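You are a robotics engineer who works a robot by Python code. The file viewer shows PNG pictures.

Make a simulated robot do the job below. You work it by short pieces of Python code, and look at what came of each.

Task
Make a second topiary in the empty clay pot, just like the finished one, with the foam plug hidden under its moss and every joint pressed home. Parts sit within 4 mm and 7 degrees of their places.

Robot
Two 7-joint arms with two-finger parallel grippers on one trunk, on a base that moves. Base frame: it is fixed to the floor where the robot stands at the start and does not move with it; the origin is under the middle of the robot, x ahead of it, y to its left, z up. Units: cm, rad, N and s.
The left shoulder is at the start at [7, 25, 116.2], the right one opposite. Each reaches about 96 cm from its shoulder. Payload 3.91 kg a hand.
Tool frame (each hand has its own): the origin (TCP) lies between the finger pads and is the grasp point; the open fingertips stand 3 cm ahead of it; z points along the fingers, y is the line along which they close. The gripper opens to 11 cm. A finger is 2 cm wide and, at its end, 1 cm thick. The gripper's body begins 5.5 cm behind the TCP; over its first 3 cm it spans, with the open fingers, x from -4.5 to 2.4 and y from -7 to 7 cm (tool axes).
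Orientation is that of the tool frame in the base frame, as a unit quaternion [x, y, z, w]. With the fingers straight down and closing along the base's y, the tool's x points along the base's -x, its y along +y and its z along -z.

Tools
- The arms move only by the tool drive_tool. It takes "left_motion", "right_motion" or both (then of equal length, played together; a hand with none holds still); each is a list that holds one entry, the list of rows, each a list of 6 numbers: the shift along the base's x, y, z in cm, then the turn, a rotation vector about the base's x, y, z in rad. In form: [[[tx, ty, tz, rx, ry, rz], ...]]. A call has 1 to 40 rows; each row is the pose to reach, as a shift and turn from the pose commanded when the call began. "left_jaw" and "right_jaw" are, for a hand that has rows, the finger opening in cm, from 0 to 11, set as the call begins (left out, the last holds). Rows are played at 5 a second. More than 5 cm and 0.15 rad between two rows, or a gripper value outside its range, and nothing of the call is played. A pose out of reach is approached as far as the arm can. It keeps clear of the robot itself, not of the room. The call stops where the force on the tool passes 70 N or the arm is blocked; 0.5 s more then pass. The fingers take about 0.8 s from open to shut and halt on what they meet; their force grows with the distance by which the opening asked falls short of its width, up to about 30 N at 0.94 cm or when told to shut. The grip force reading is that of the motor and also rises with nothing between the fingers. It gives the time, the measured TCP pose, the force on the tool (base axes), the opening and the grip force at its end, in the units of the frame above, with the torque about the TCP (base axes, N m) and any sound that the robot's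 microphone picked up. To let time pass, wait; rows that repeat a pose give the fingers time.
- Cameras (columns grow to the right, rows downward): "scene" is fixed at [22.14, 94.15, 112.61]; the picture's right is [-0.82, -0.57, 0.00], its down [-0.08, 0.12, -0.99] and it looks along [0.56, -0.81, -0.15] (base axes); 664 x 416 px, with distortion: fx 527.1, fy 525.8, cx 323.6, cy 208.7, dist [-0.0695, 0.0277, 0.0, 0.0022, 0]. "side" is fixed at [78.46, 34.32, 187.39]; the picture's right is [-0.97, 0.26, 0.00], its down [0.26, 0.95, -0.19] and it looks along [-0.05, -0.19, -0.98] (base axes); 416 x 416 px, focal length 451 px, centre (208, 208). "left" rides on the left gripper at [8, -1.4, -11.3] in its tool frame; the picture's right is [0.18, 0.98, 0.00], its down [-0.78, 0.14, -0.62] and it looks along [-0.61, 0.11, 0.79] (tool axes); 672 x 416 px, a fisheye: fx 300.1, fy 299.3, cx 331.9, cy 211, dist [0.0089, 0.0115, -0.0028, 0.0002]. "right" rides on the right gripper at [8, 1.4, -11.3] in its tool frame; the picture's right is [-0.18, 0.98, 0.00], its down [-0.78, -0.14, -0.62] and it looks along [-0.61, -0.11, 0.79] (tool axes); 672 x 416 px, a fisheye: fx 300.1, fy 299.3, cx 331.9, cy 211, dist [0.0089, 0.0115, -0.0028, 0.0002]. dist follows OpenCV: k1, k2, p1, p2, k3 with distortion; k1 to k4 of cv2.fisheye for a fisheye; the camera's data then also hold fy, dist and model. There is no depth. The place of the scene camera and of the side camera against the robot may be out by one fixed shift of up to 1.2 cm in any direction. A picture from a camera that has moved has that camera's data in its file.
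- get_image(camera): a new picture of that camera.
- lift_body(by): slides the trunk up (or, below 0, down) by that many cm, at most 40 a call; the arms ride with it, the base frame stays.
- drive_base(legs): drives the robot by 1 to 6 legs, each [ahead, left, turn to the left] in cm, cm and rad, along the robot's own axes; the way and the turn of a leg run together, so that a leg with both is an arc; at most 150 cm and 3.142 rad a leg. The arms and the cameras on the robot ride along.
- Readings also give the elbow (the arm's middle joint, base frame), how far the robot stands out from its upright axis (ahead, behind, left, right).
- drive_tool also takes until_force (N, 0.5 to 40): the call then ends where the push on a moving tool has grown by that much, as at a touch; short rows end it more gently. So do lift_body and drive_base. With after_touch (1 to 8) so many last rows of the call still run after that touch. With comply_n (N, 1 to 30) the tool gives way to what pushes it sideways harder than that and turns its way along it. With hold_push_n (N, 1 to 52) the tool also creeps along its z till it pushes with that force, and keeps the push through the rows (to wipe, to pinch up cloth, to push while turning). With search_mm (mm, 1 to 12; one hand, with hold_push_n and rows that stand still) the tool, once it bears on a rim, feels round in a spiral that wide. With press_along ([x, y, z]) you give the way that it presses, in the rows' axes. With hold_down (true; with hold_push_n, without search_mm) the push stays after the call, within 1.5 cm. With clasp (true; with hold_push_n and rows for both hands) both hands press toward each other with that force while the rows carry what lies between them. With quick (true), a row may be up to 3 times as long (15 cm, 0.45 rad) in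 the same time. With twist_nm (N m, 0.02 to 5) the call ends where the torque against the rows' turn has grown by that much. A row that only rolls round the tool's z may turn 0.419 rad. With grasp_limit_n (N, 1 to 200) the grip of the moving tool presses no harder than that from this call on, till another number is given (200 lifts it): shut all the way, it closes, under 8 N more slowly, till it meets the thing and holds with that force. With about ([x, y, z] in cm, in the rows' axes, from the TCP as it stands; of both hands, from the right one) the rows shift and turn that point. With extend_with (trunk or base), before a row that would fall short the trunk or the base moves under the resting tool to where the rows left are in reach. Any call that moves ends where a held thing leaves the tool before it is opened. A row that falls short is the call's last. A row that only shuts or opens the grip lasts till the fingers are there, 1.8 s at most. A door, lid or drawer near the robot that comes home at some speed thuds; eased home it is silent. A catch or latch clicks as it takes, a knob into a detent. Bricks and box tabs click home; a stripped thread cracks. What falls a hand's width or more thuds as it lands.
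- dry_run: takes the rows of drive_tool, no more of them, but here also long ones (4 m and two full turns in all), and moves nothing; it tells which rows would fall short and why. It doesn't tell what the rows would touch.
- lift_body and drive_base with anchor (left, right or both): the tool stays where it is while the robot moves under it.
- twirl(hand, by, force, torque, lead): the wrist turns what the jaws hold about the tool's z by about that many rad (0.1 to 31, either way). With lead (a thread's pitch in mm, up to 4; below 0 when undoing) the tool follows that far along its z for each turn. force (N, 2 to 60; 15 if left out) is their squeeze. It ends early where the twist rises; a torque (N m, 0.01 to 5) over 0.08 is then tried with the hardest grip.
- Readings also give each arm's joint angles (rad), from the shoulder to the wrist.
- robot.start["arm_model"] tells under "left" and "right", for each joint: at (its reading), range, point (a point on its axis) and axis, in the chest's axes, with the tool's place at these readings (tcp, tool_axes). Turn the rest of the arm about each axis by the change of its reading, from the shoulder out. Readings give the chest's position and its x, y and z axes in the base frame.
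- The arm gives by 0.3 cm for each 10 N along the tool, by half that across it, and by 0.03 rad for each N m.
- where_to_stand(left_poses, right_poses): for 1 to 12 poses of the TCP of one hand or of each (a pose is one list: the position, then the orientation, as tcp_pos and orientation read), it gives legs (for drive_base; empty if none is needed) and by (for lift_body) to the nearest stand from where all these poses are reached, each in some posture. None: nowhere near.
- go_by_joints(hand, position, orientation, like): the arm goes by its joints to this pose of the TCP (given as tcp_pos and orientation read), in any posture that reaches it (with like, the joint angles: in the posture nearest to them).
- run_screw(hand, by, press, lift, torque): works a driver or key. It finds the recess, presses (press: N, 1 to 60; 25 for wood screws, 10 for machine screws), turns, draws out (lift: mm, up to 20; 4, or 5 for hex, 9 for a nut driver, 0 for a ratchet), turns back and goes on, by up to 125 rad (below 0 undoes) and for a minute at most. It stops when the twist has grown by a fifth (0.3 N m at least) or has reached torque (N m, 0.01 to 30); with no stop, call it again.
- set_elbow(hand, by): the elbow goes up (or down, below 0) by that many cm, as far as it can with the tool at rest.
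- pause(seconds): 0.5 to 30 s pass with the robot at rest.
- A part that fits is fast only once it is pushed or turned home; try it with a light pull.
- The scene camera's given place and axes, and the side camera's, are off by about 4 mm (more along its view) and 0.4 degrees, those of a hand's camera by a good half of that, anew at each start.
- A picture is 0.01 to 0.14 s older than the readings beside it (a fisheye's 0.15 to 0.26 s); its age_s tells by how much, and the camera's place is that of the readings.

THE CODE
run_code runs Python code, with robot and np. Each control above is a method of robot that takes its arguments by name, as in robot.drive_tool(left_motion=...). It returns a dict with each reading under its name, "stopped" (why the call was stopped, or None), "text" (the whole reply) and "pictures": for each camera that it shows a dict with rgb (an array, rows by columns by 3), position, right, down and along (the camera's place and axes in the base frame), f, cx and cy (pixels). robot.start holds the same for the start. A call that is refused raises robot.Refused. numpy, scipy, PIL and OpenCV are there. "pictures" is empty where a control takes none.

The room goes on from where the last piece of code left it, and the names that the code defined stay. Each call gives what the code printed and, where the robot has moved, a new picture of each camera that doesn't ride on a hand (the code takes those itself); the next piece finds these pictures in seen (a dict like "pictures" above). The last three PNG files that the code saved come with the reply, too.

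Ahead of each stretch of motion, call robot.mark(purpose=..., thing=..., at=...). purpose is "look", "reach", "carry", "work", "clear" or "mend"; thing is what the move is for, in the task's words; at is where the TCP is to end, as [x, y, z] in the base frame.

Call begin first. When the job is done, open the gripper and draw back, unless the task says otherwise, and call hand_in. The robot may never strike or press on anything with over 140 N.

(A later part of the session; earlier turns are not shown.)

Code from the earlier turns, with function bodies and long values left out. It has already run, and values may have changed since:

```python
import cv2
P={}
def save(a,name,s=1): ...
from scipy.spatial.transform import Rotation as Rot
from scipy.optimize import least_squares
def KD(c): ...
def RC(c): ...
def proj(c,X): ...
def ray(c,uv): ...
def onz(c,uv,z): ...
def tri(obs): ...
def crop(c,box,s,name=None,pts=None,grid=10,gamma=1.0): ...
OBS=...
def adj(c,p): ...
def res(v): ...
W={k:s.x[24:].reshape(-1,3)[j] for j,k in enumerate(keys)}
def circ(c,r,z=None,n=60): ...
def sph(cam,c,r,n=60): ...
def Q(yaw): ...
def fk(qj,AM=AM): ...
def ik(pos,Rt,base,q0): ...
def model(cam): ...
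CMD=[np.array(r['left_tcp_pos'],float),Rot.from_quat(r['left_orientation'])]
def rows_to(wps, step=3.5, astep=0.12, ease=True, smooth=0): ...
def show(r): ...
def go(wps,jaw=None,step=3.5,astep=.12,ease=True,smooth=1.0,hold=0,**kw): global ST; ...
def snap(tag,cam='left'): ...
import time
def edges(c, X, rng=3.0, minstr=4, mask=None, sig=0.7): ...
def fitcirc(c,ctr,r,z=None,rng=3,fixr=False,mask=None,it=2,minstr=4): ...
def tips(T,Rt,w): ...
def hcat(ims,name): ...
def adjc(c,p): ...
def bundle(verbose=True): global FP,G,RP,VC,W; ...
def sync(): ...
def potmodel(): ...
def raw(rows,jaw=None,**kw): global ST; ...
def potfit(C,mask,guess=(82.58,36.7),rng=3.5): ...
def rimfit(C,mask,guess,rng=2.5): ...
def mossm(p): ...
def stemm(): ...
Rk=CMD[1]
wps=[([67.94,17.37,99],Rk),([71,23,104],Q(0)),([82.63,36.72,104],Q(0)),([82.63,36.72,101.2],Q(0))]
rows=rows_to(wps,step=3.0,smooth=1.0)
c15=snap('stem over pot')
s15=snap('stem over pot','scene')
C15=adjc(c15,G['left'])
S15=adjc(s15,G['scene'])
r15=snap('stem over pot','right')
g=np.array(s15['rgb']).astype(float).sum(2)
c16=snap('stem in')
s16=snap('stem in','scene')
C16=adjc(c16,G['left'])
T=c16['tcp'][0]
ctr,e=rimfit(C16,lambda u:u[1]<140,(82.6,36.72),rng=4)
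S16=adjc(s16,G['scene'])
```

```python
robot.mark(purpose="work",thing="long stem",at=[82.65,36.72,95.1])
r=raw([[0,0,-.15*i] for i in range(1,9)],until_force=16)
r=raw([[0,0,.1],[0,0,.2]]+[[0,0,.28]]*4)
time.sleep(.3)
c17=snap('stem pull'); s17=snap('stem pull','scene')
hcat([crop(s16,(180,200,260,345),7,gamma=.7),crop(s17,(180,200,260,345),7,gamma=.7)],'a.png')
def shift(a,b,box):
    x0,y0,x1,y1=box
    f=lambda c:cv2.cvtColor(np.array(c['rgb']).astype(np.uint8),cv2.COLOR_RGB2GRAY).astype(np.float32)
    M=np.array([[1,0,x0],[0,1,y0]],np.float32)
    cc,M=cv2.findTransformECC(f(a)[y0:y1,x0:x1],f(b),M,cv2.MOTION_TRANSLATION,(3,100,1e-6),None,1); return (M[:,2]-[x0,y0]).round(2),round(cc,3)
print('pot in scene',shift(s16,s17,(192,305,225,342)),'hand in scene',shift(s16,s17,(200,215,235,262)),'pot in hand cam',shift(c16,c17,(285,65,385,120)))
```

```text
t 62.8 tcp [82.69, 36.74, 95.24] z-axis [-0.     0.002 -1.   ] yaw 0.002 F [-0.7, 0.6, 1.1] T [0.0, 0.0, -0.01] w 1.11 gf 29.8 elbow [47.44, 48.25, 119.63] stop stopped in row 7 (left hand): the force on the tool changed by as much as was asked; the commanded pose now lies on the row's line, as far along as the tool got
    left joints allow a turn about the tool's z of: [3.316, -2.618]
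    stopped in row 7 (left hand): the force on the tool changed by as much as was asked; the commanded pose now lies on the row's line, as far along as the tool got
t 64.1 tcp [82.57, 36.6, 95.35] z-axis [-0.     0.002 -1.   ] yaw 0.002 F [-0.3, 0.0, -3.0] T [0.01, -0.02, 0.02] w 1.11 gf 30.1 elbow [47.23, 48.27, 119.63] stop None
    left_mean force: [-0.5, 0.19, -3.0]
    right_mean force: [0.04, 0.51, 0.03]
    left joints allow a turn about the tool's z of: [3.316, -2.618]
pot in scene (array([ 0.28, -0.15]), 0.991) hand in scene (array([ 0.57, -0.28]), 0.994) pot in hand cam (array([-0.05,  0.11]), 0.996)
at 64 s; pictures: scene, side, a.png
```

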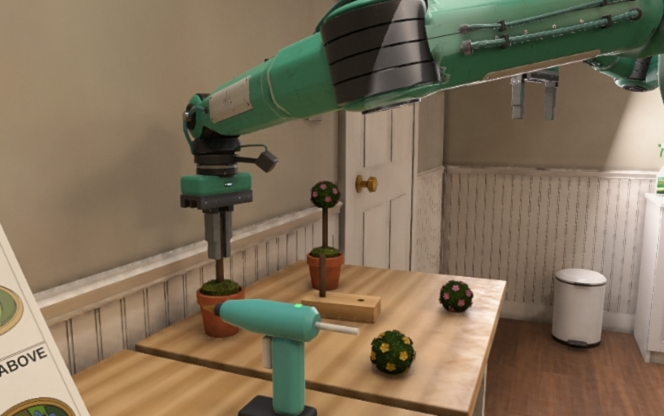

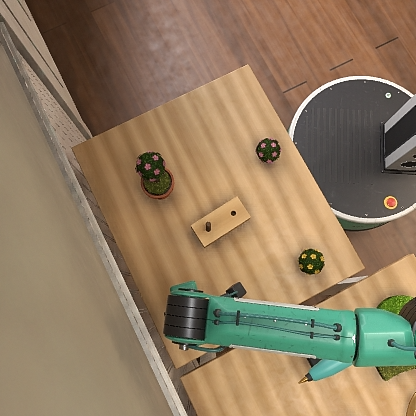

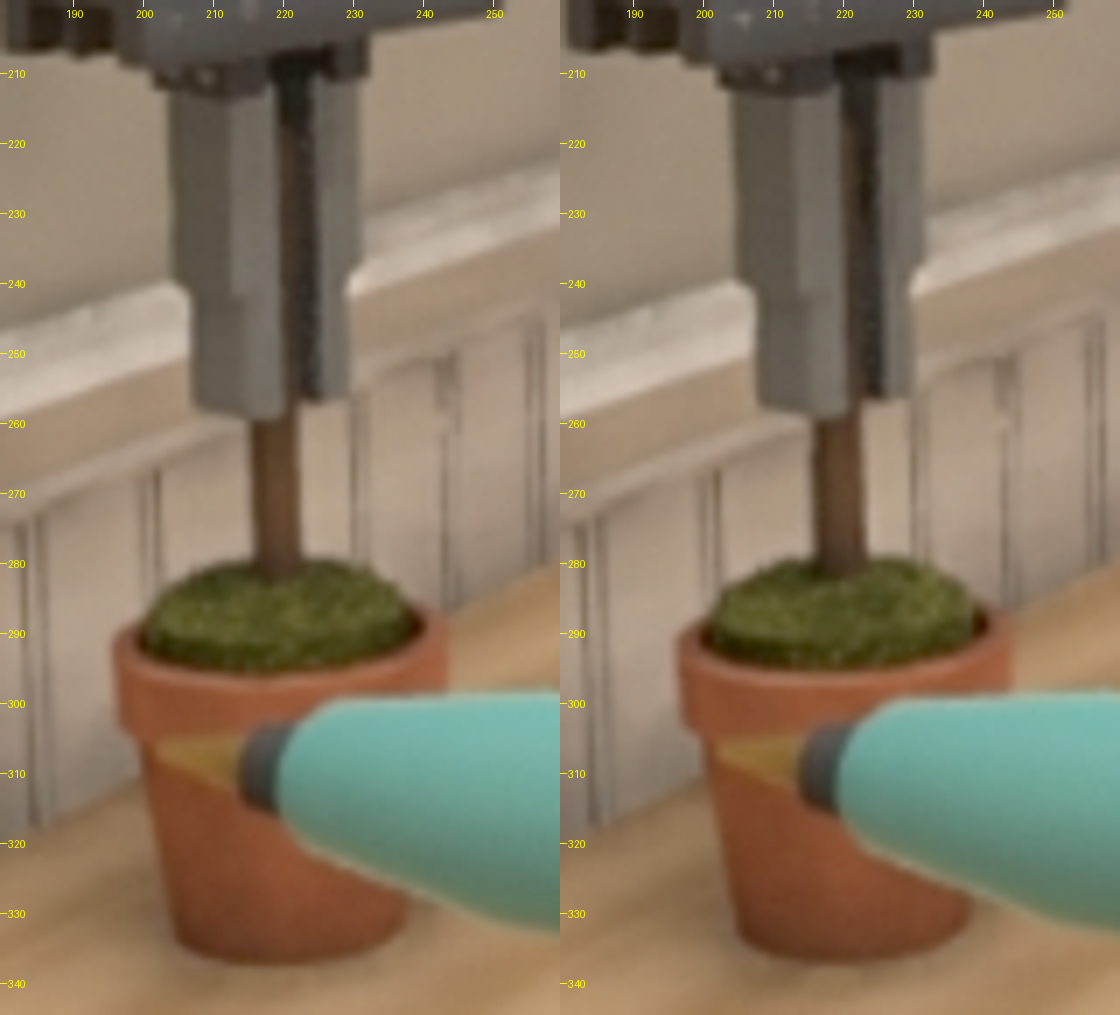

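```python
robot.mark(purpose="clear",thing="long stem",at=[82.6,36.65,104])
r=raw([[0,0,-.12],[0,0,-.22]])
CMD[0]=np.array([82.62,36.66,95.2]); CMD[1]=Q(0)
robot.mark(purpose="reach",thing="pink-flowered ball",at=[55.55,4.75,83.8])
wps=[([82.62,36.66,106],Q(0)),([60,12,101],Q(0)),([55.55,4.75,96],Q(0)),([55.55,4.75,91],Q(0))]
rows=[[0]*6]*2+rows_to(wps,step=3.8,smooth=1.0); print(np.round(rows[:9],2))
d=robot.dry_run(left_motion=[rows])['text'];print(d)
if 'every row' in d:
    r=raw(rows+[rows[-1]],jaw=8.2)
    time.sleep(.4)
    c18=snap('preball'); s18=snap('preball','scene'); d18=snap('preball','side')
    C18=adjc(c18,G['left'])
    crop(C18,(270,60,400,190),8,'a.png',pts=proj(C18,sph(C18,[55.55,4.75,82.65],2.85)),gamma=.7)
    S18=adjc(s18,G['scene'])
    crop(S18,(180,170,360,345),6,'b.png',gamma=.7,pts=proj(S18,[[W['pot'][0],W['pot'][1],z] for z in range(87,100)]))
    crop(d18,(165,285,225,340),12,'c.png',gamma=.7)
```

```text
t 64.6 tcp [82.58, 36.66, 95.28] z-axis [-0.     0.002 -1.   ] yaw 0.004 F [-0.4, 0.4, -0.8] T [-0.06, 0.04, -0.04] w 1.11 gf 30.2 elbow [47.48, 48.29, 119.58] stop None
    left joints allow a turn about the tool's z of: [3.316, -2.618]
[[ 0.    0.    0.    0.    0.    0.  ]
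 [ 0.    0.    0.    0.    0.    0.  ]
 [ 0.    0.    1.49  0.    0.    0.  ]
 [ 0.    0.    3.38  0.    0.    0.  ]
 [ 0.    0.    5.64  0.    0.    0.  ]
 [-0.11 -0.12  8.02  0.    0.    0.  ]
 [-0.8  -0.87  9.68  0.    0.    0.  ]
 [-2.27 -2.47 10.25  0.    0.    0.  ]
 [-4.42 -4.82  9.82  0.    0.    0.  ]]
every row is in reach
t 71.0 tcp [55.66, 4.69, 90.9] z-axis [-0.002 -0.    -1.   ] yaw 0.004 F [0.2, -0.4, 0.0] T [0.01, -0.01, -0.01] w 8.22 gf 0.0 elbow [50.52, 41.34, 111.91] stop None
    left joints allow a turn about the tool's z of: [4.712, -1.92]
at 71 s; pictures: scene, side, a.png, b.png, c.png
```

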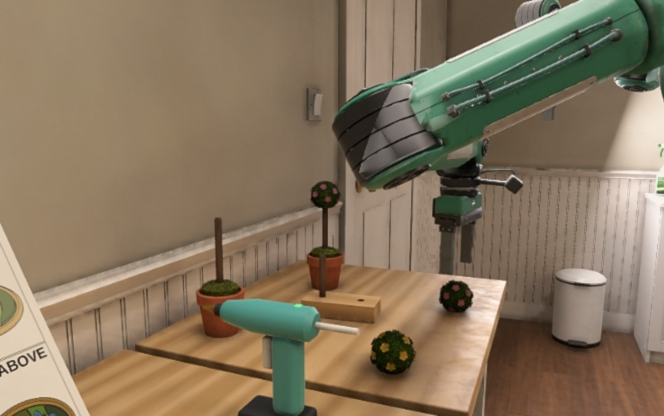

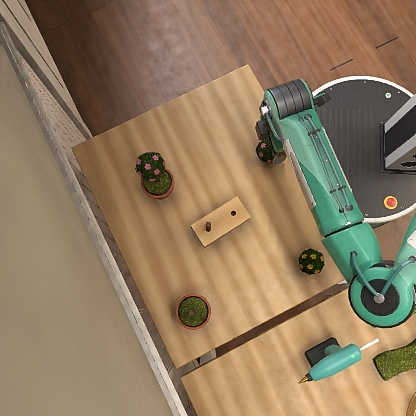

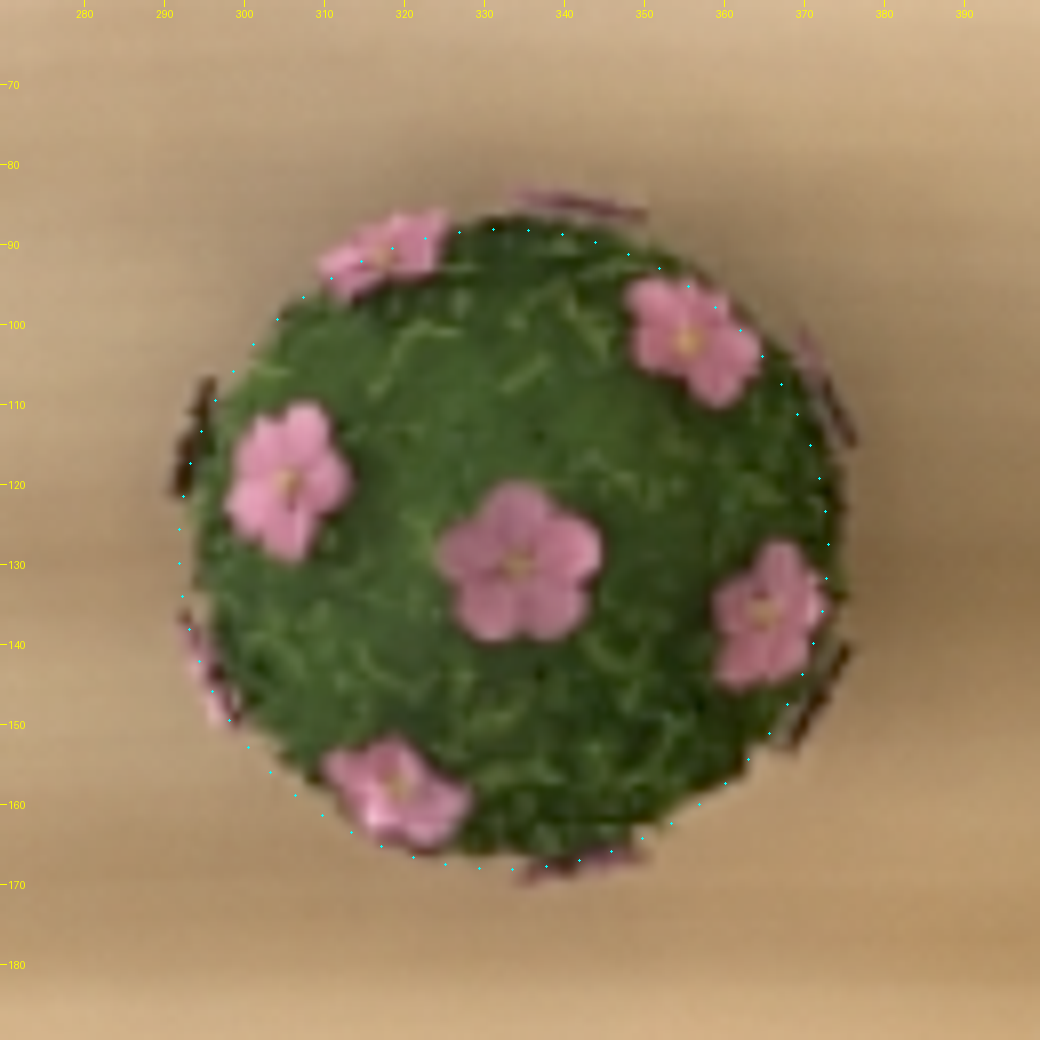

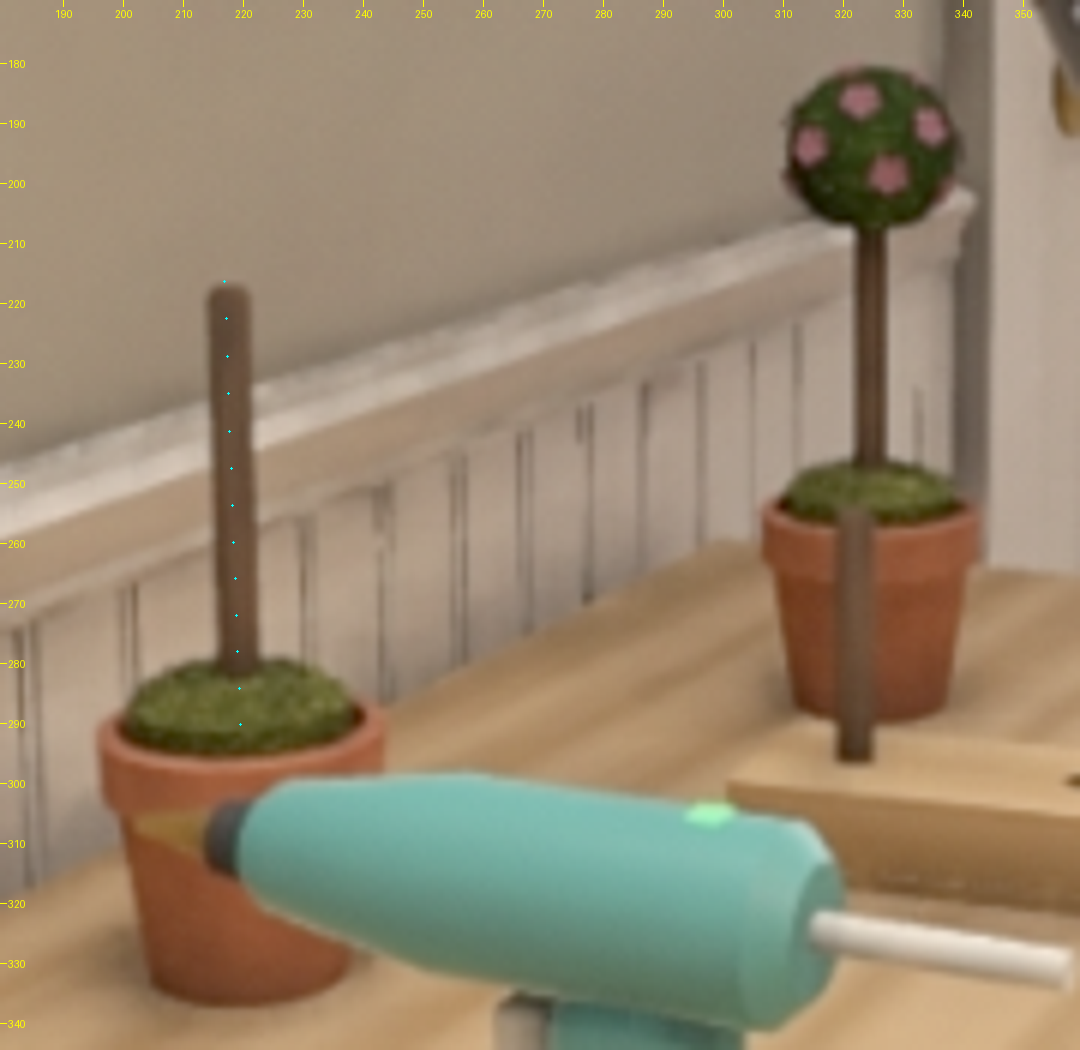

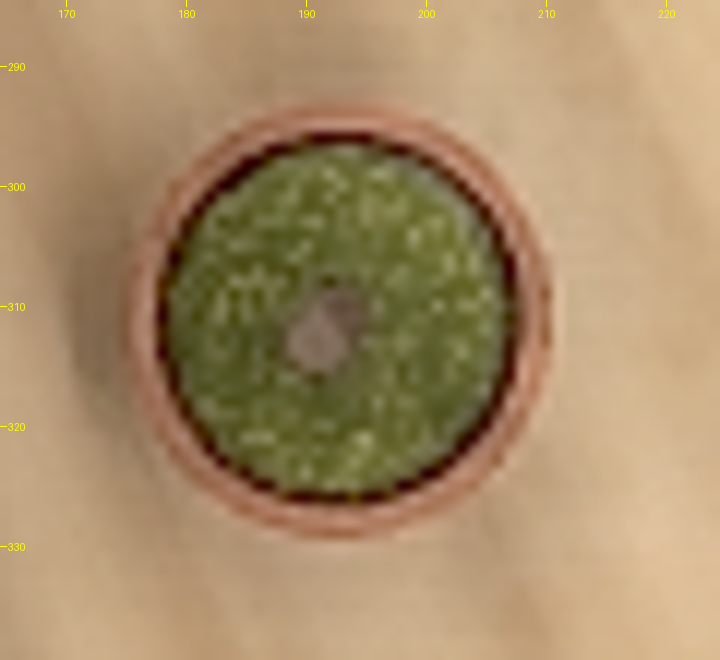

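```python
T=c18['tcp'][0]; B=onz(C18,(334.0,126.3),82.65); print(B,B-T, tri([(C18,(334,126.3)),(VC['scene'],OBS['pink']['scene'])]))
dx,dy=(B-T)[:2]
robot.mark(purpose="reach",thing="pink-flowered ball",at=[float(B[0]),float(B[1]),83.8])
r=raw([[dx*.5,dy*.5,-1],[dx,dy,-3],[dx,dy,-5.2],[dx,dy,-6.6],[dx,dy,-7.15]])
c19=snap('ball open')
r=raw([[0,0,0]],jaw=0,grasp_limit_n=25)
time.sleep(.4)
c20=snap('ball held'); s20=snap('ball held','scene')
C20=adjc(c20,G['left']);T=c20['tcp'][0]
hcat([crop(c19,(260,105,410,250),5,gamma=.7),crop(C20,(260,105,410,250),5,pts=proj(C20,sph(C20,[T[0],T[1],82.65],2.85)),gamma=.7)],'a.png')
```

```text
[55.38223914  4.83053222 82.65      ] [-0.27776086  0.14053222 -8.25      ] (array([55.41342338,  4.83644493, 82.4973405 ]), [array([-0. , -0.4]), array([-0.1, -0.1])])
t 72.5 tcp [55.2, 4.79, 83.92] z-axis [-0.002  0.002 -1.   ] yaw 0.004 F [0.8, -1.3, 0.7] T [-0.04, 0.01, 0.04] w 8.22 gf 0.1 elbow [48.73, 40.74, 108.99] stop None
    left joints allow a turn about the tool's z of: [4.712, -2.443]
t 73.6 tcp [55.18, 4.74, 83.95] z-axis [-0.002  0.004 -1.   ] yaw 0.006 F [-0.3, 0.5, 0.5] T [0.0, -0.01, 0.02] w 5.46 gf 23.6 elbow [48.91, 40.78, 109.07] stop None
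    left_mean force: [-0.14, 0.0, 0.12]
    right_mean force: [0.11, 0.05, 0.03]
    left joints allow a turn about the tool's z of: [4.712, -2.443]
at 74 s; pictures: scene, side, a.png
```

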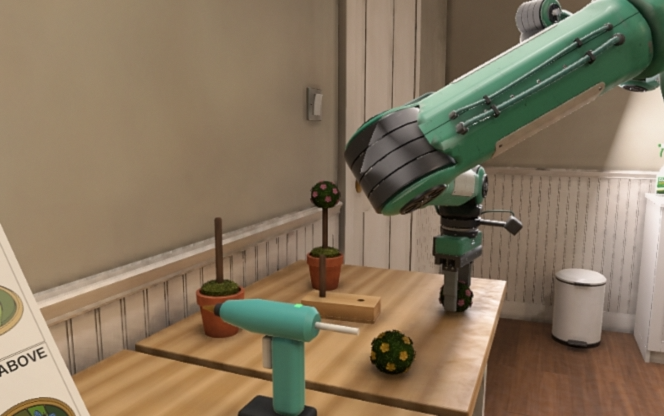

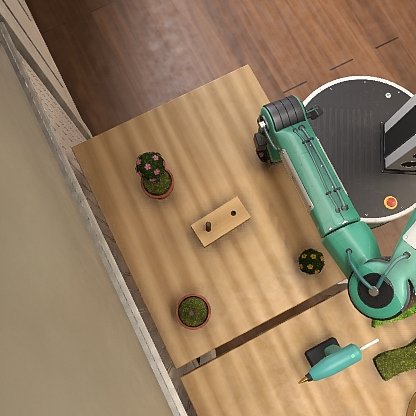

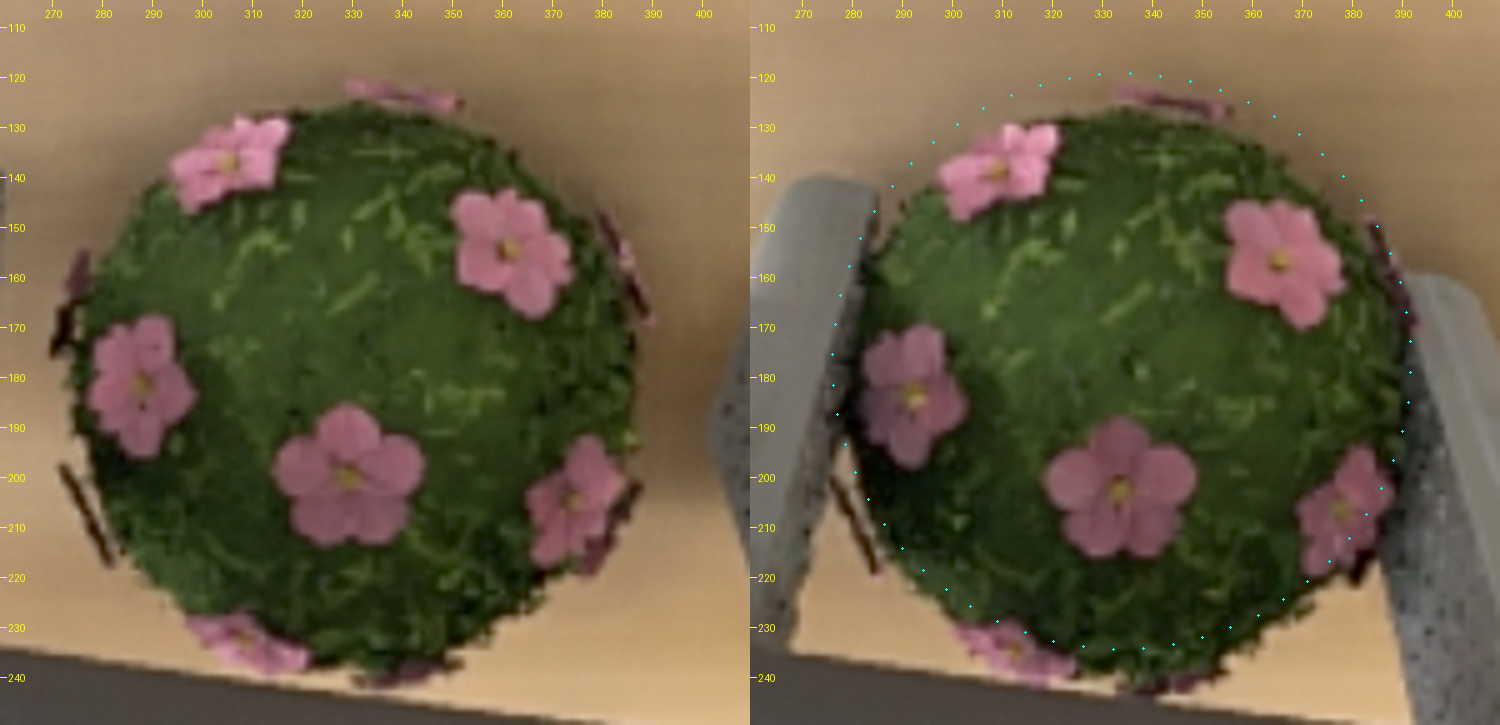

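```python
def ballfit(C,guess,mask=None,r=2.8,rng=4):
    g=np.array(guess,float)
    for k in range(2):
        e=edges(C,sph(C,g,r,120),rng if k==0 else 2.5,mask=mask); d=ray(C,e)
        s=least_squares(lambda v:np.linalg.norm(np.cross(d,np.r_[v[:2],guess[2]]-C['position']),axis=1)-v[2],np.r_[g[:2],r],loss='soft_l1',f_scale=.03); g=np.r_[s.x[:2],guess[2]]; r=s.x[2]
    return g,r,e
g,rb,e=ballfit(C20,[T[0]+.35,T[1]+.05,82.62]); BO=g-T; print(BO,rb)
sync(); CMD[0]=np.array([55.24,4.82,83.9]); CMD[1]=Rot.from_rotvec([.002,0,.004])*Q(0)
tgt=np.array([82.56-BO[0],36.62-BO[1],104.2])
robot.mark(purpose="carry",thing="pink-flowered ball",at=[float(tgt[0]),float(tgt[1]),100.8])
wps=[([55.3,5,93],Q(0)),([64,18,105],Q(0)),([tgt[0],tgt[1],107.5],Q(0)),(tgt,Q(0))]
r=go(wps,step=3.6,smooth=1.0,hold=1)
time.sleep(.4)
c21=snap('ball over stem'); s21=snap('ball over stem','scene')
C21=adjc(c21,G['left']);T=c21['tcp'][0]
ctr,e=rimfit(C21,lambda u:u[1]<112,(82.56,36.62),rng=4)
g,rb,e2=ballfit(C21,T+BO,mask=lambda u:u[1]<170 or u[1]>200); print('ball',g,g-T,rb,'ball-pot',g-ctr)
crop(C21,(265,45,405,250),5,'a.png',pts=np.vstack([e,e2,proj(C21,circ(ctr,.6,88.4,24))]),gamma=.7)
S21=adjc(s21,G['scene'])
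crop(S21,(180,150,260,300),7,'b.png',gamma=.7,pts=proj(S21,[[W['pot'][0]-.04,W['pot'][1]-.06,z] for z in range(87,108)]))
```

```text
[ 0.39550525  0.06325197 -1.33      ] 2.8466466681891593
t 78.7 tcp [82.06, 36.55, 104.3] z-axis [ 0.     0.004 -1.   ] yaw -0.004 F [0.2, -0.2, 0.0] T [-0.02, 0.01, -0.04] w 5.46 gf 22.8 elbow [47.0, 49.1, 121.96] stop None
    left joints allow a turn about the tool's z of: [3.316, -2.618]
  rim free [82.705 36.512 87.   ] 3.318 58 0.011
  rim r=3.3 [82.658 36.504 87.16 ]
ball [ 82.4632318   36.54040778 102.97      ] [ 0.4032318  -0.00959222 -1.33      ] 2.8510961847454346 ball-pot [-0.2416628  0.0283325 15.97     ]
at 79 s; pictures: scene, side, a.png, b.png
```

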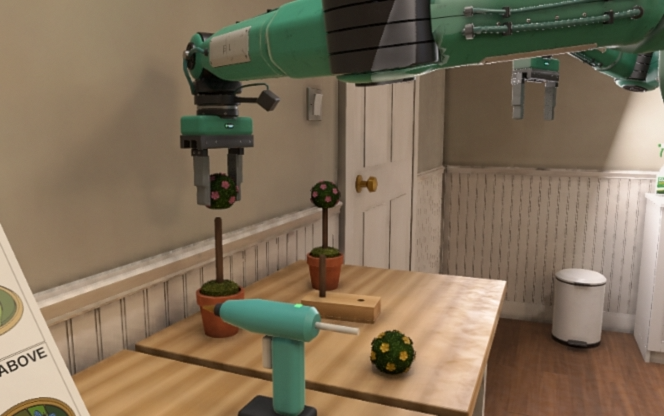

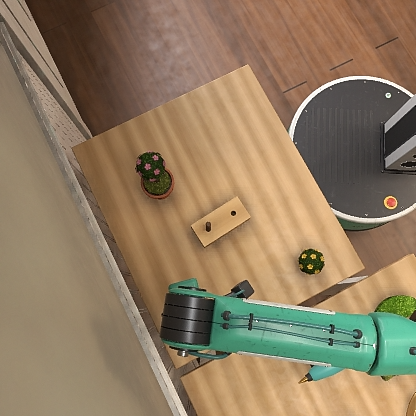

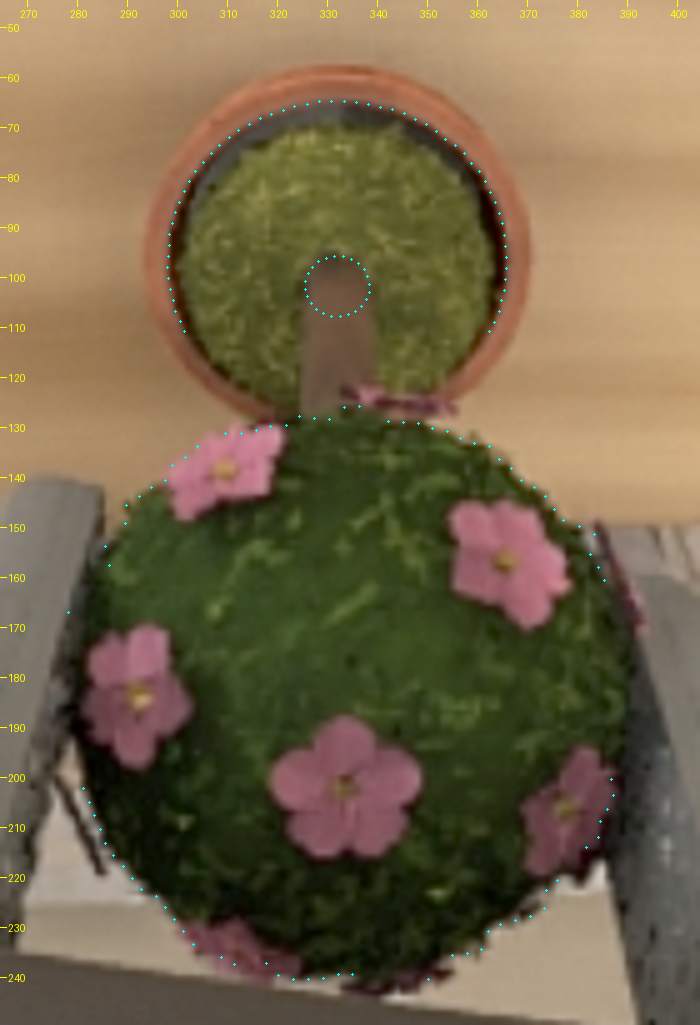

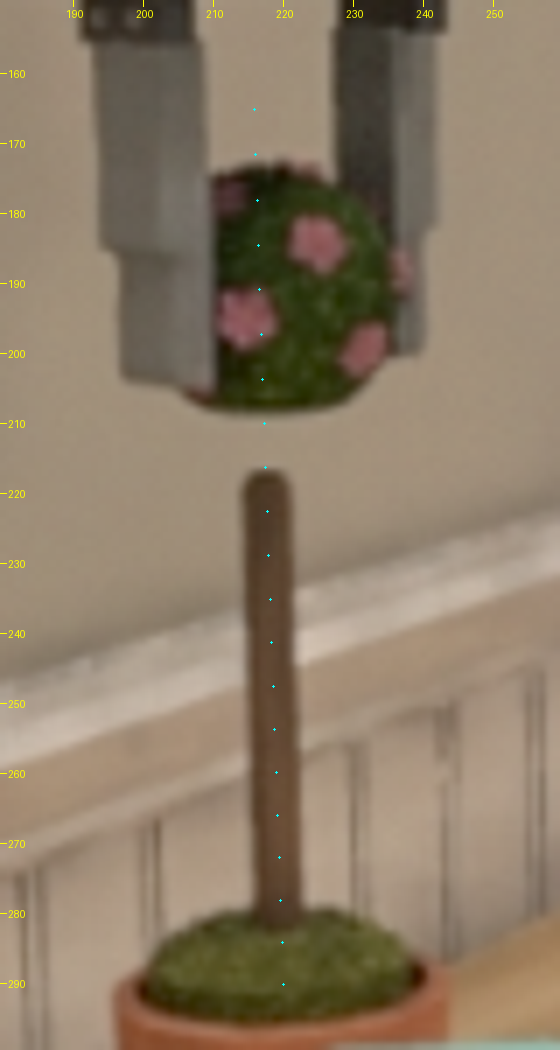

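```python
robot.mark(purpose="carry",thing="pink-flowered ball",at=[82.28,36.55,100.8])
r=raw([[.13,-.01,-.4],[.2,-.02,-.8]]+[[.2,-.02,-.8-.3*i] for i in range(1,13)],until_force=4)
time.sleep(.4)
c22=snap('ball on'); s22=snap('ball on','scene')
C22=adjc(c22,G['left']);T=c22['tcp'][0]
ctr,e=rimfit(C22,lambda u:u[1]<118,(82.6,36.6),rng=4)
g,rb,e2=ballfit(C22,T+BO,mask=lambda u:u[1]<170 or u[1]>200); print('ball',g,g-T,rb,'ball-pot',g-ctr)
crop(C22,(265,45,405,250),5,'a.png',gamma=.7)
S22=adjc(s22,G['scene'])
crop(S22,(180,160,360,345),6,'b.png',gamma=.7,pts=proj(S22,[[W['pot'][0]-.04,W['pot'][1]-.06,z] for z in range(87,108)]))
```

```text
t 81.8 tcp [82.39, 36.75, 100.76] z-axis [ 0.     0.004 -1.   ] yaw -0.004 F [-0.4, -0.3, 1.9] T [0.0, 0.0, -0.01] w 5.46 gf 23.3 elbow [46.92, 48.87, 120.9] stop stopped in row 13 (left hand): the force on the tool changed by as much as was asked; the commanded pose now lies on the row's line, as far along as the tool got
    left joints allow a turn about the tool's z of: [3.316, -2.618]
    heard: snap
    stopped in row 13 (left hand): the force on the tool changed by as much as was asked; the commanded pose now lies on the row's line, as far along as the tool got
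  rim free [82.624 36.644 87.   ] 3.305 54 0.009
  rim r=3.3 [82.613 36.641 87.037]
ball [82.70135325 36.69436056 99.43      ] [ 0.31135325 -0.05563944 -1.33      ] 2.849809925122286 ball-pot [ 0.07706155  0.05072499 12.43      ]
at 82 s; pictures: scene, side, a.png, b.png
```

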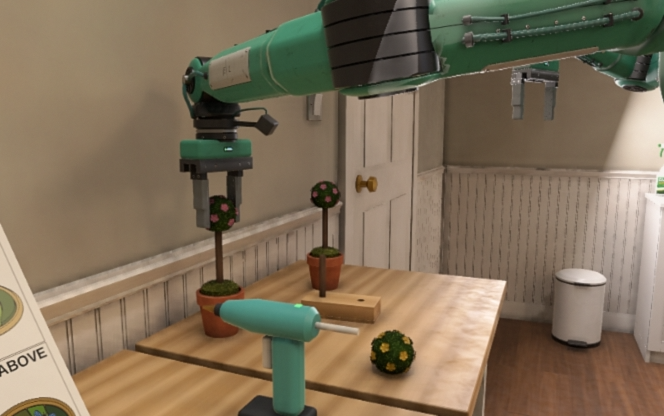

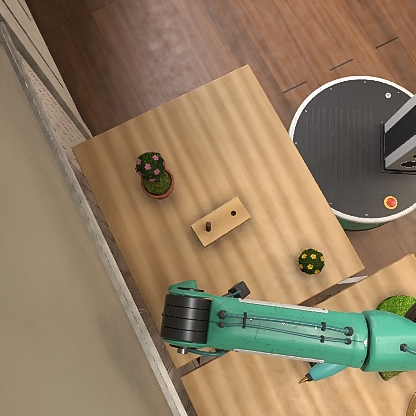

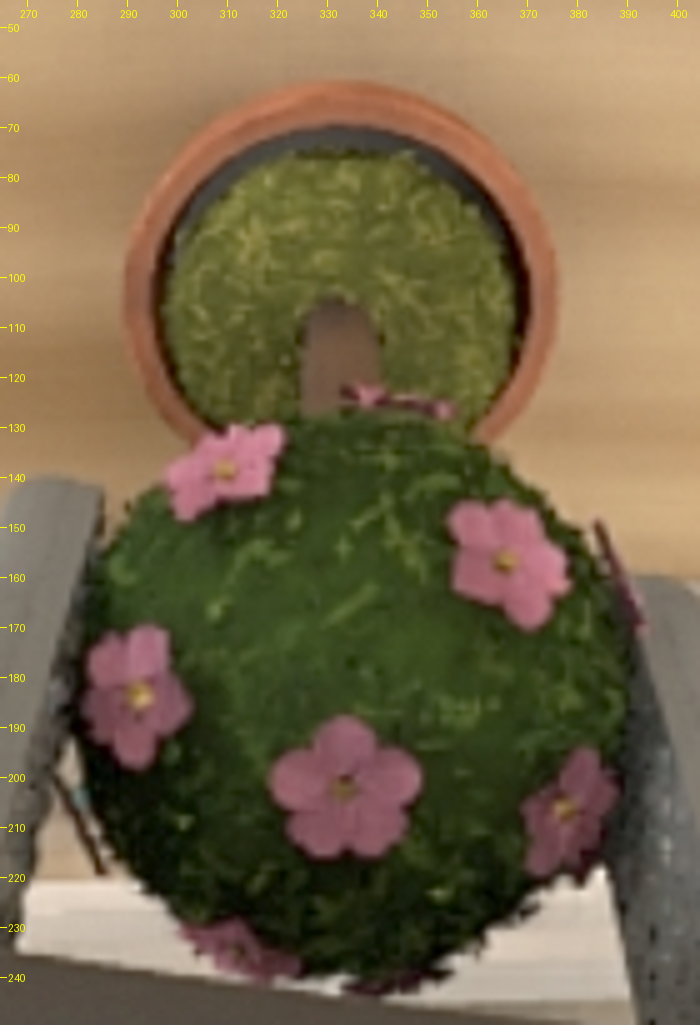

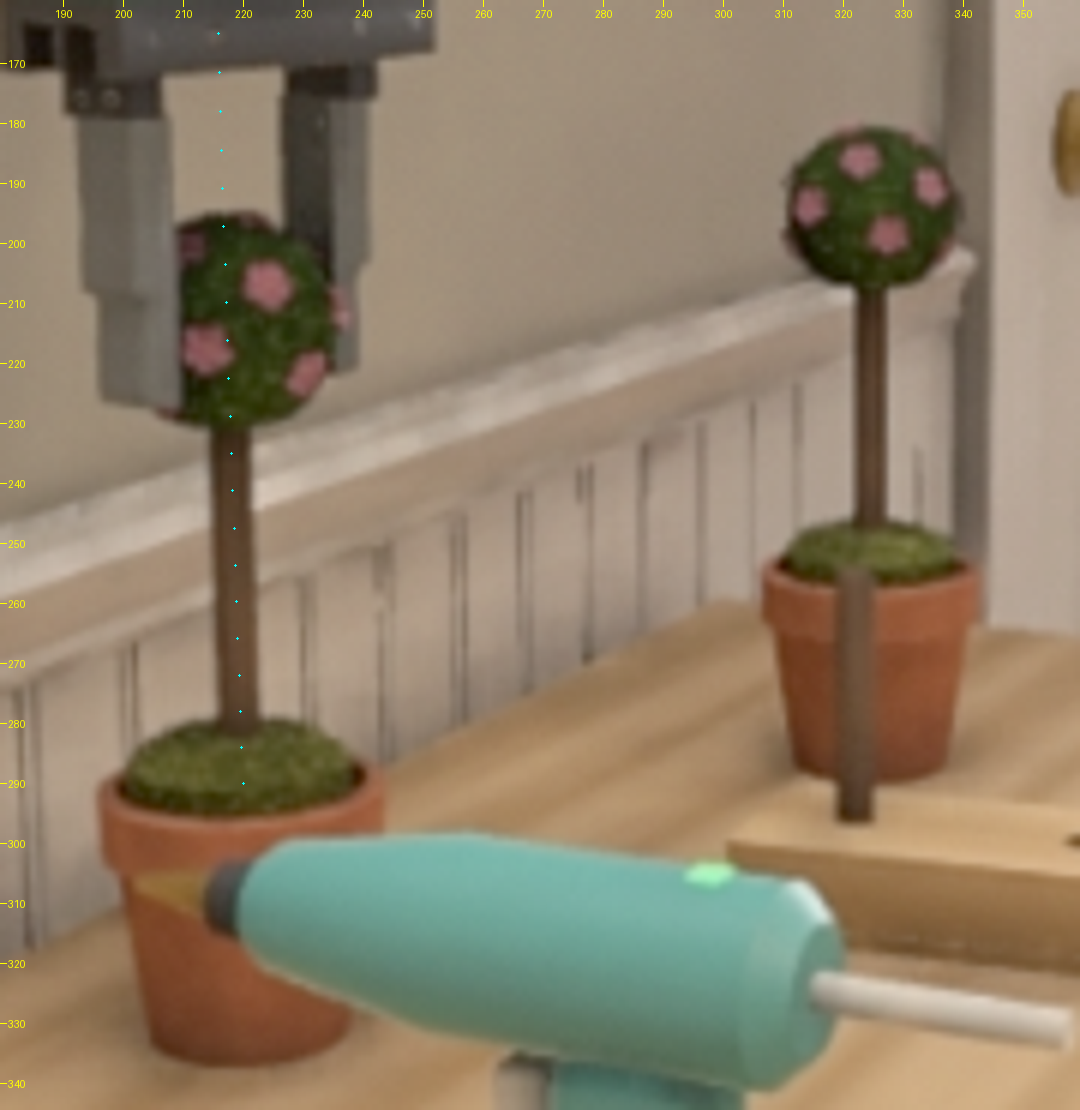

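```python
robot.mark(purpose="work",thing="pink-flowered ball",at=[82.35,36.7,100.7])
r=raw([[0,0,-.15*i] for i in range(1,9)],until_force=14)
r=raw([[0,0,.1],[0,0,.22]]+[[0,0,.32]]*4)
time.sleep(.3)
c23=snap('ball pull'); s23=snap('ball pull','scene')
print('pot in scene',shift(s22,s23,(192,280,245,297)),'hand in scene',shift(s22,s23,(190,180,245,232)),'pot in hand cam',shift(c22,c23,(290,58,378,110)))
```

```text
t 83.8 tcp [82.43, 36.73, 100.76] z-axis [ 0.002  0.004 -1.   ] yaw -0.004 F [-0.1, 0.2, 2.4] T [0.04, -0.06, -0.01] w 5.46 gf 23.1 elbow [47.0, 48.68, 120.89] stop stopped in row 7 (left hand): the force on the tool changed by as much as was asked; the commanded pose now lies on the row's line, as far along as the tool got
    left joints allow a turn about the tool's z of: [3.316, -2.618]
    stopped in row 7 (left hand): the force on the tool changed by as much as was asked; the commanded pose now lies on the row's line, as far along as the tool got
t 85.3 tcp [82.46, 36.62, 100.72] z-axis [ 0.     0.004 -1.   ] yaw -0.004 F [0.1, -0.1, -3.5] T [0.01, 0.02, 0.01] w 5.46 gf 22.6 elbow [46.99, 48.56, 120.93] stop None
    left_mean force: [0.31, 0.0, -2.88]
    right_mean force: [-0.37, -0.06, 0.38]
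    left joints allow a turn about the tool's z of: [3.316, -2.618]
pot in scene (array([ 0.24, -0.31]), 0.991) hand in scene (array([ 0.13, -0.28]), 0.996) pot in hand cam (array([-0.01,  0.03]), 0.997)
at 85 s; pictures: scene, side
```

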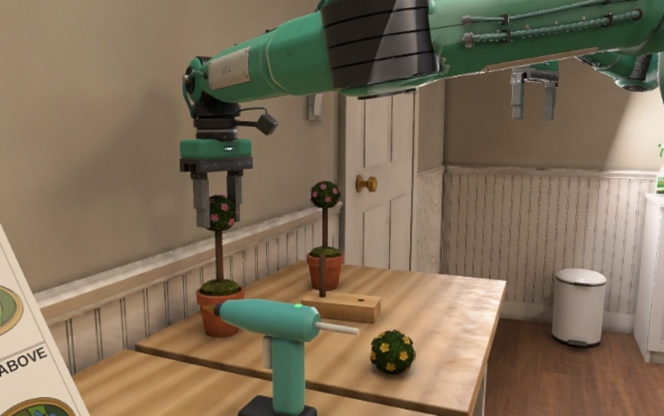

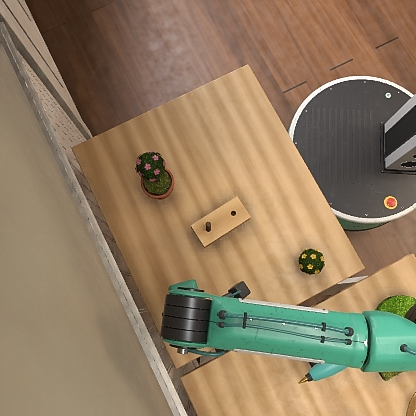

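```python
robot.mark(purpose="clear",thing="topiary",at=[65,30,112])
r=raw([[0,0,-.12],[0,0,-.22]])
p0=CMD[0].copy(); R0=CMD[1]
rows=[[0]*6]*3+rows_to([(p0+[0,0,9.5],R0),([65,30,112],R0)],step=3.5,smooth=1.0)
r=raw(rows,jaw=9.0)
time.sleep(.5)
c24=snap('end'); s24=snap('end','scene'); d24=snap('end','side')
S24=adjc(s24,G['scene']);D24=adjc(d24,G['side']);C24=adjc(c24,G['left'])
h=W['ball0'][2]-W['pot0'][2]; print('model ball over rim',h)
pn=W['pot']+[0,-.07,0]
def tm(C): return proj(C,np.vstack([mossm(pn),mossm(W['pot0']),sph(C,pn+[0,0,h],2.85,40),sph(C,W['pot0']+[0,0,h],2.85,40)]))
crop(S24,(180,165,360,345),6,'a.png',gamma=.7,pts=tm(S24))
crop(D24,(125,140,265,340),6,'b.png',gamma=.8,pts=tm(D24))
save(c24['rgb'],'c.png',2)
for n,b in (('model',(130,145,180,203)),('holder',(186,218,225,250)),('yellow',(293,243,328,278)),('gun',(298,335,360,385))): print(n,shift(P['side'],d24,b))
```

```text
t 86.1 tcp [82.36, 36.62, 100.67] z-axis [ 0.002  0.002 -1.   ] yaw -0.004 F [-0.5, 0.8, -0.7] T [-0.04, -0.06, 0.05] w 5.46 gf 22.3 elbow [46.99, 48.56, 120.93] stop None
    left joints allow a turn about the tool's z of: [3.316, -2.618]
t 89.8 tcp [64.93, 30.13, 112.03] z-axis [ 0.002  0.002 -1.   ] yaw -0.004 F [0.2, -0.5, 0.3] T [0.0, -0.02, 0.03] w 8.95 gf 0.1 elbow [37.69, 55.18, 127.8] stop None
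    left joints allow a turn about the tool's z of: [3.665, -2.094]
model ball over rim 12.526191520102515
model (array([ 0.01, -0.02]), 0.997)
holder (array([-0.02,  0.12]), 0.944)
yellow (array([ 4.33, -4.74]), 0.215)
gun (array([ 0.03, -0.05]), 0.994)
at 90 s; pictures: scene, side, a.png, b.png, c.png
```

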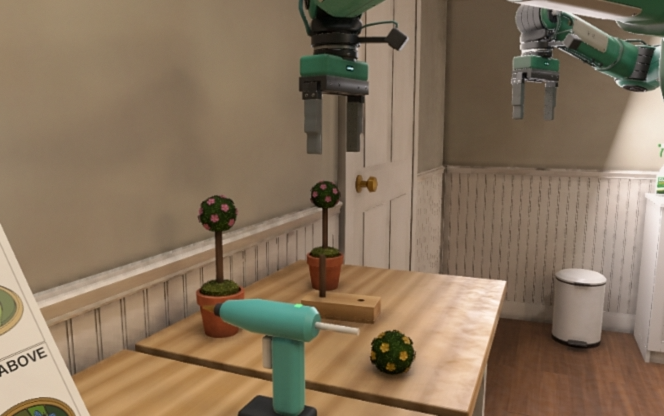

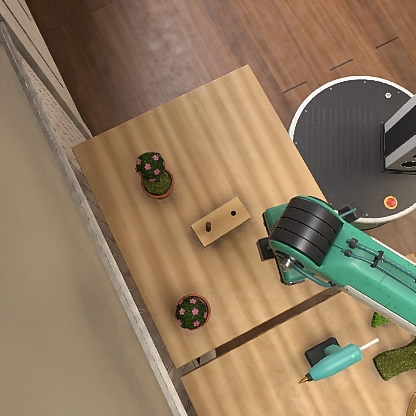

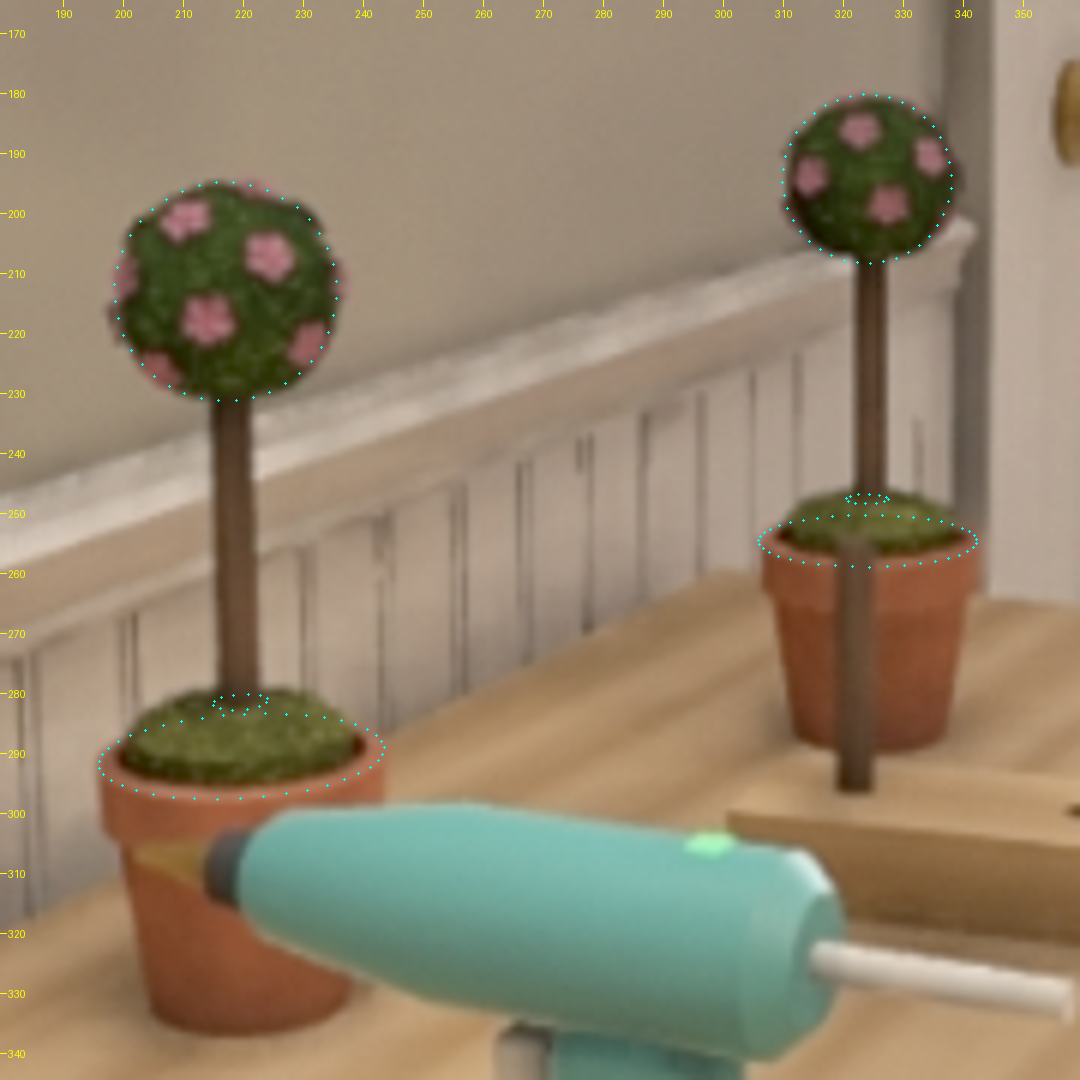

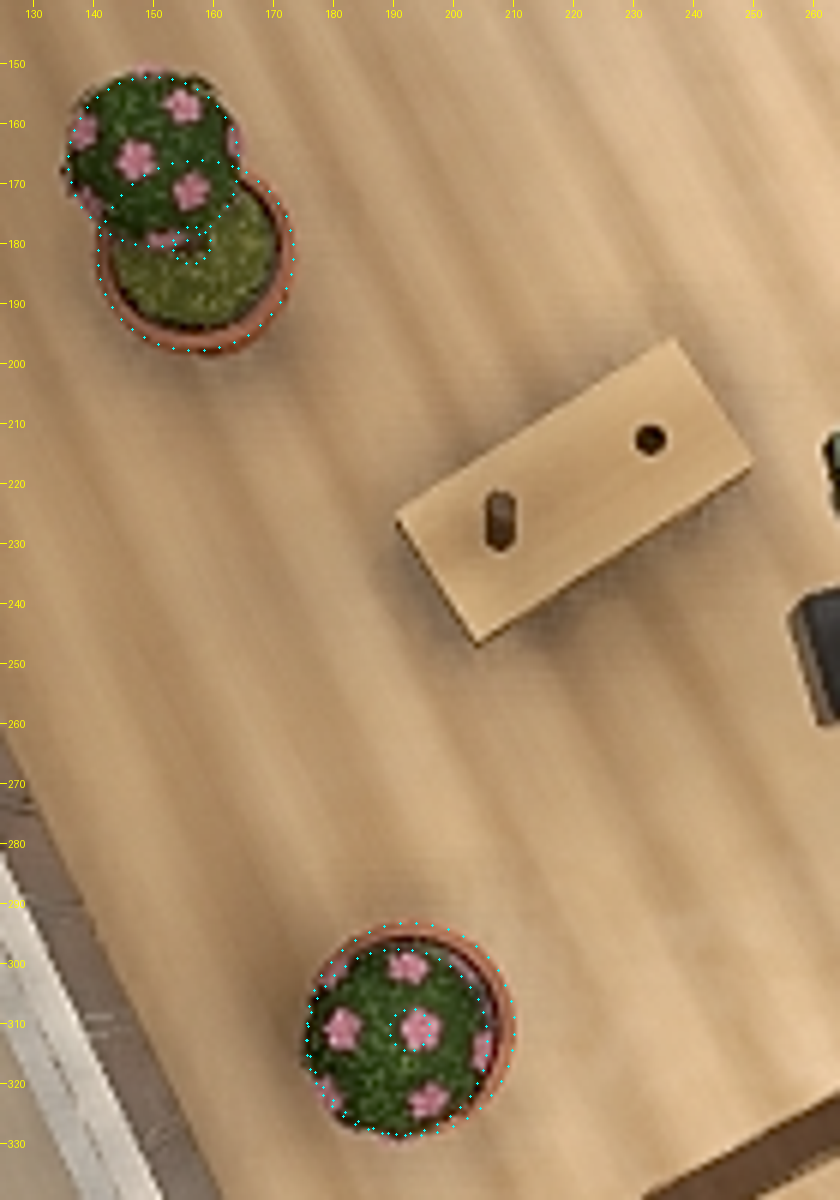

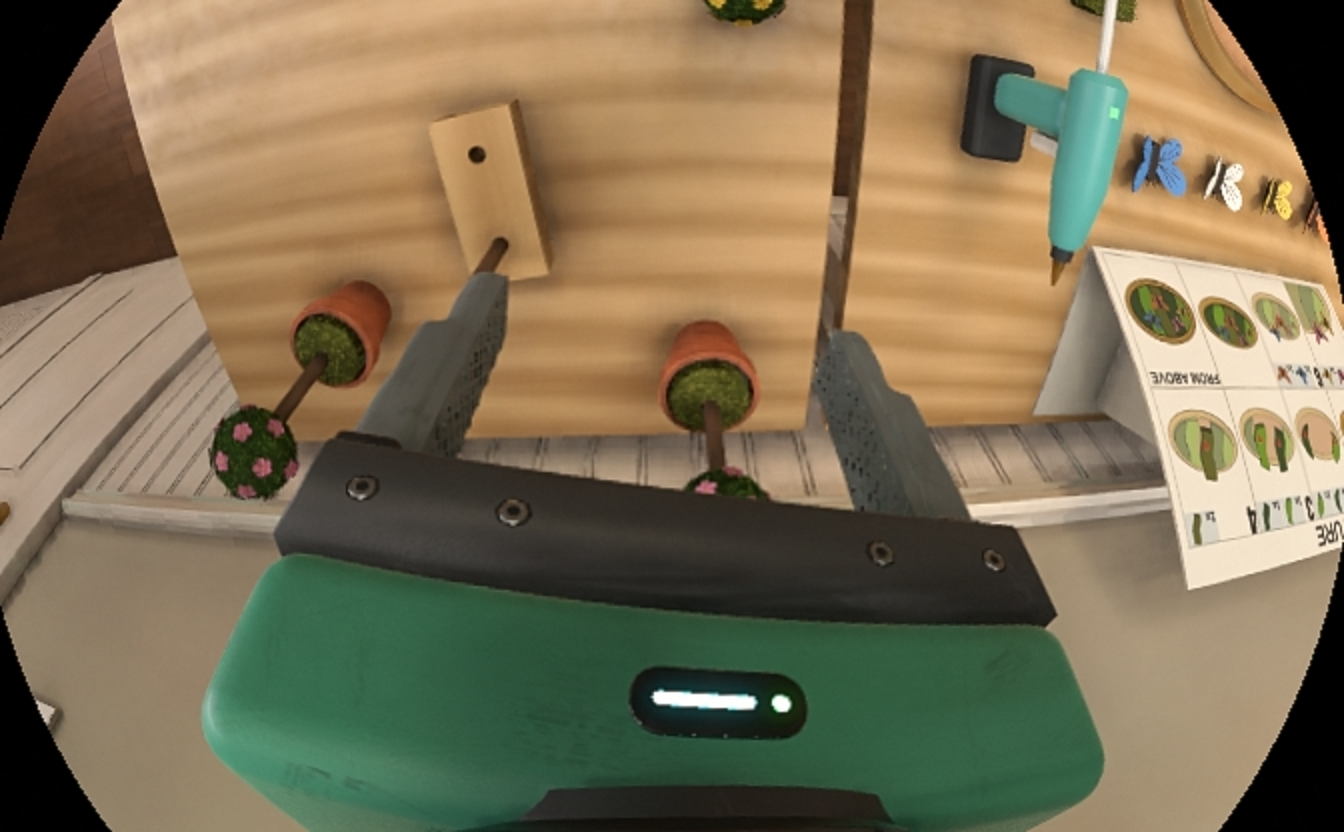

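Request:
hand_in()

```text
Handed in.
```

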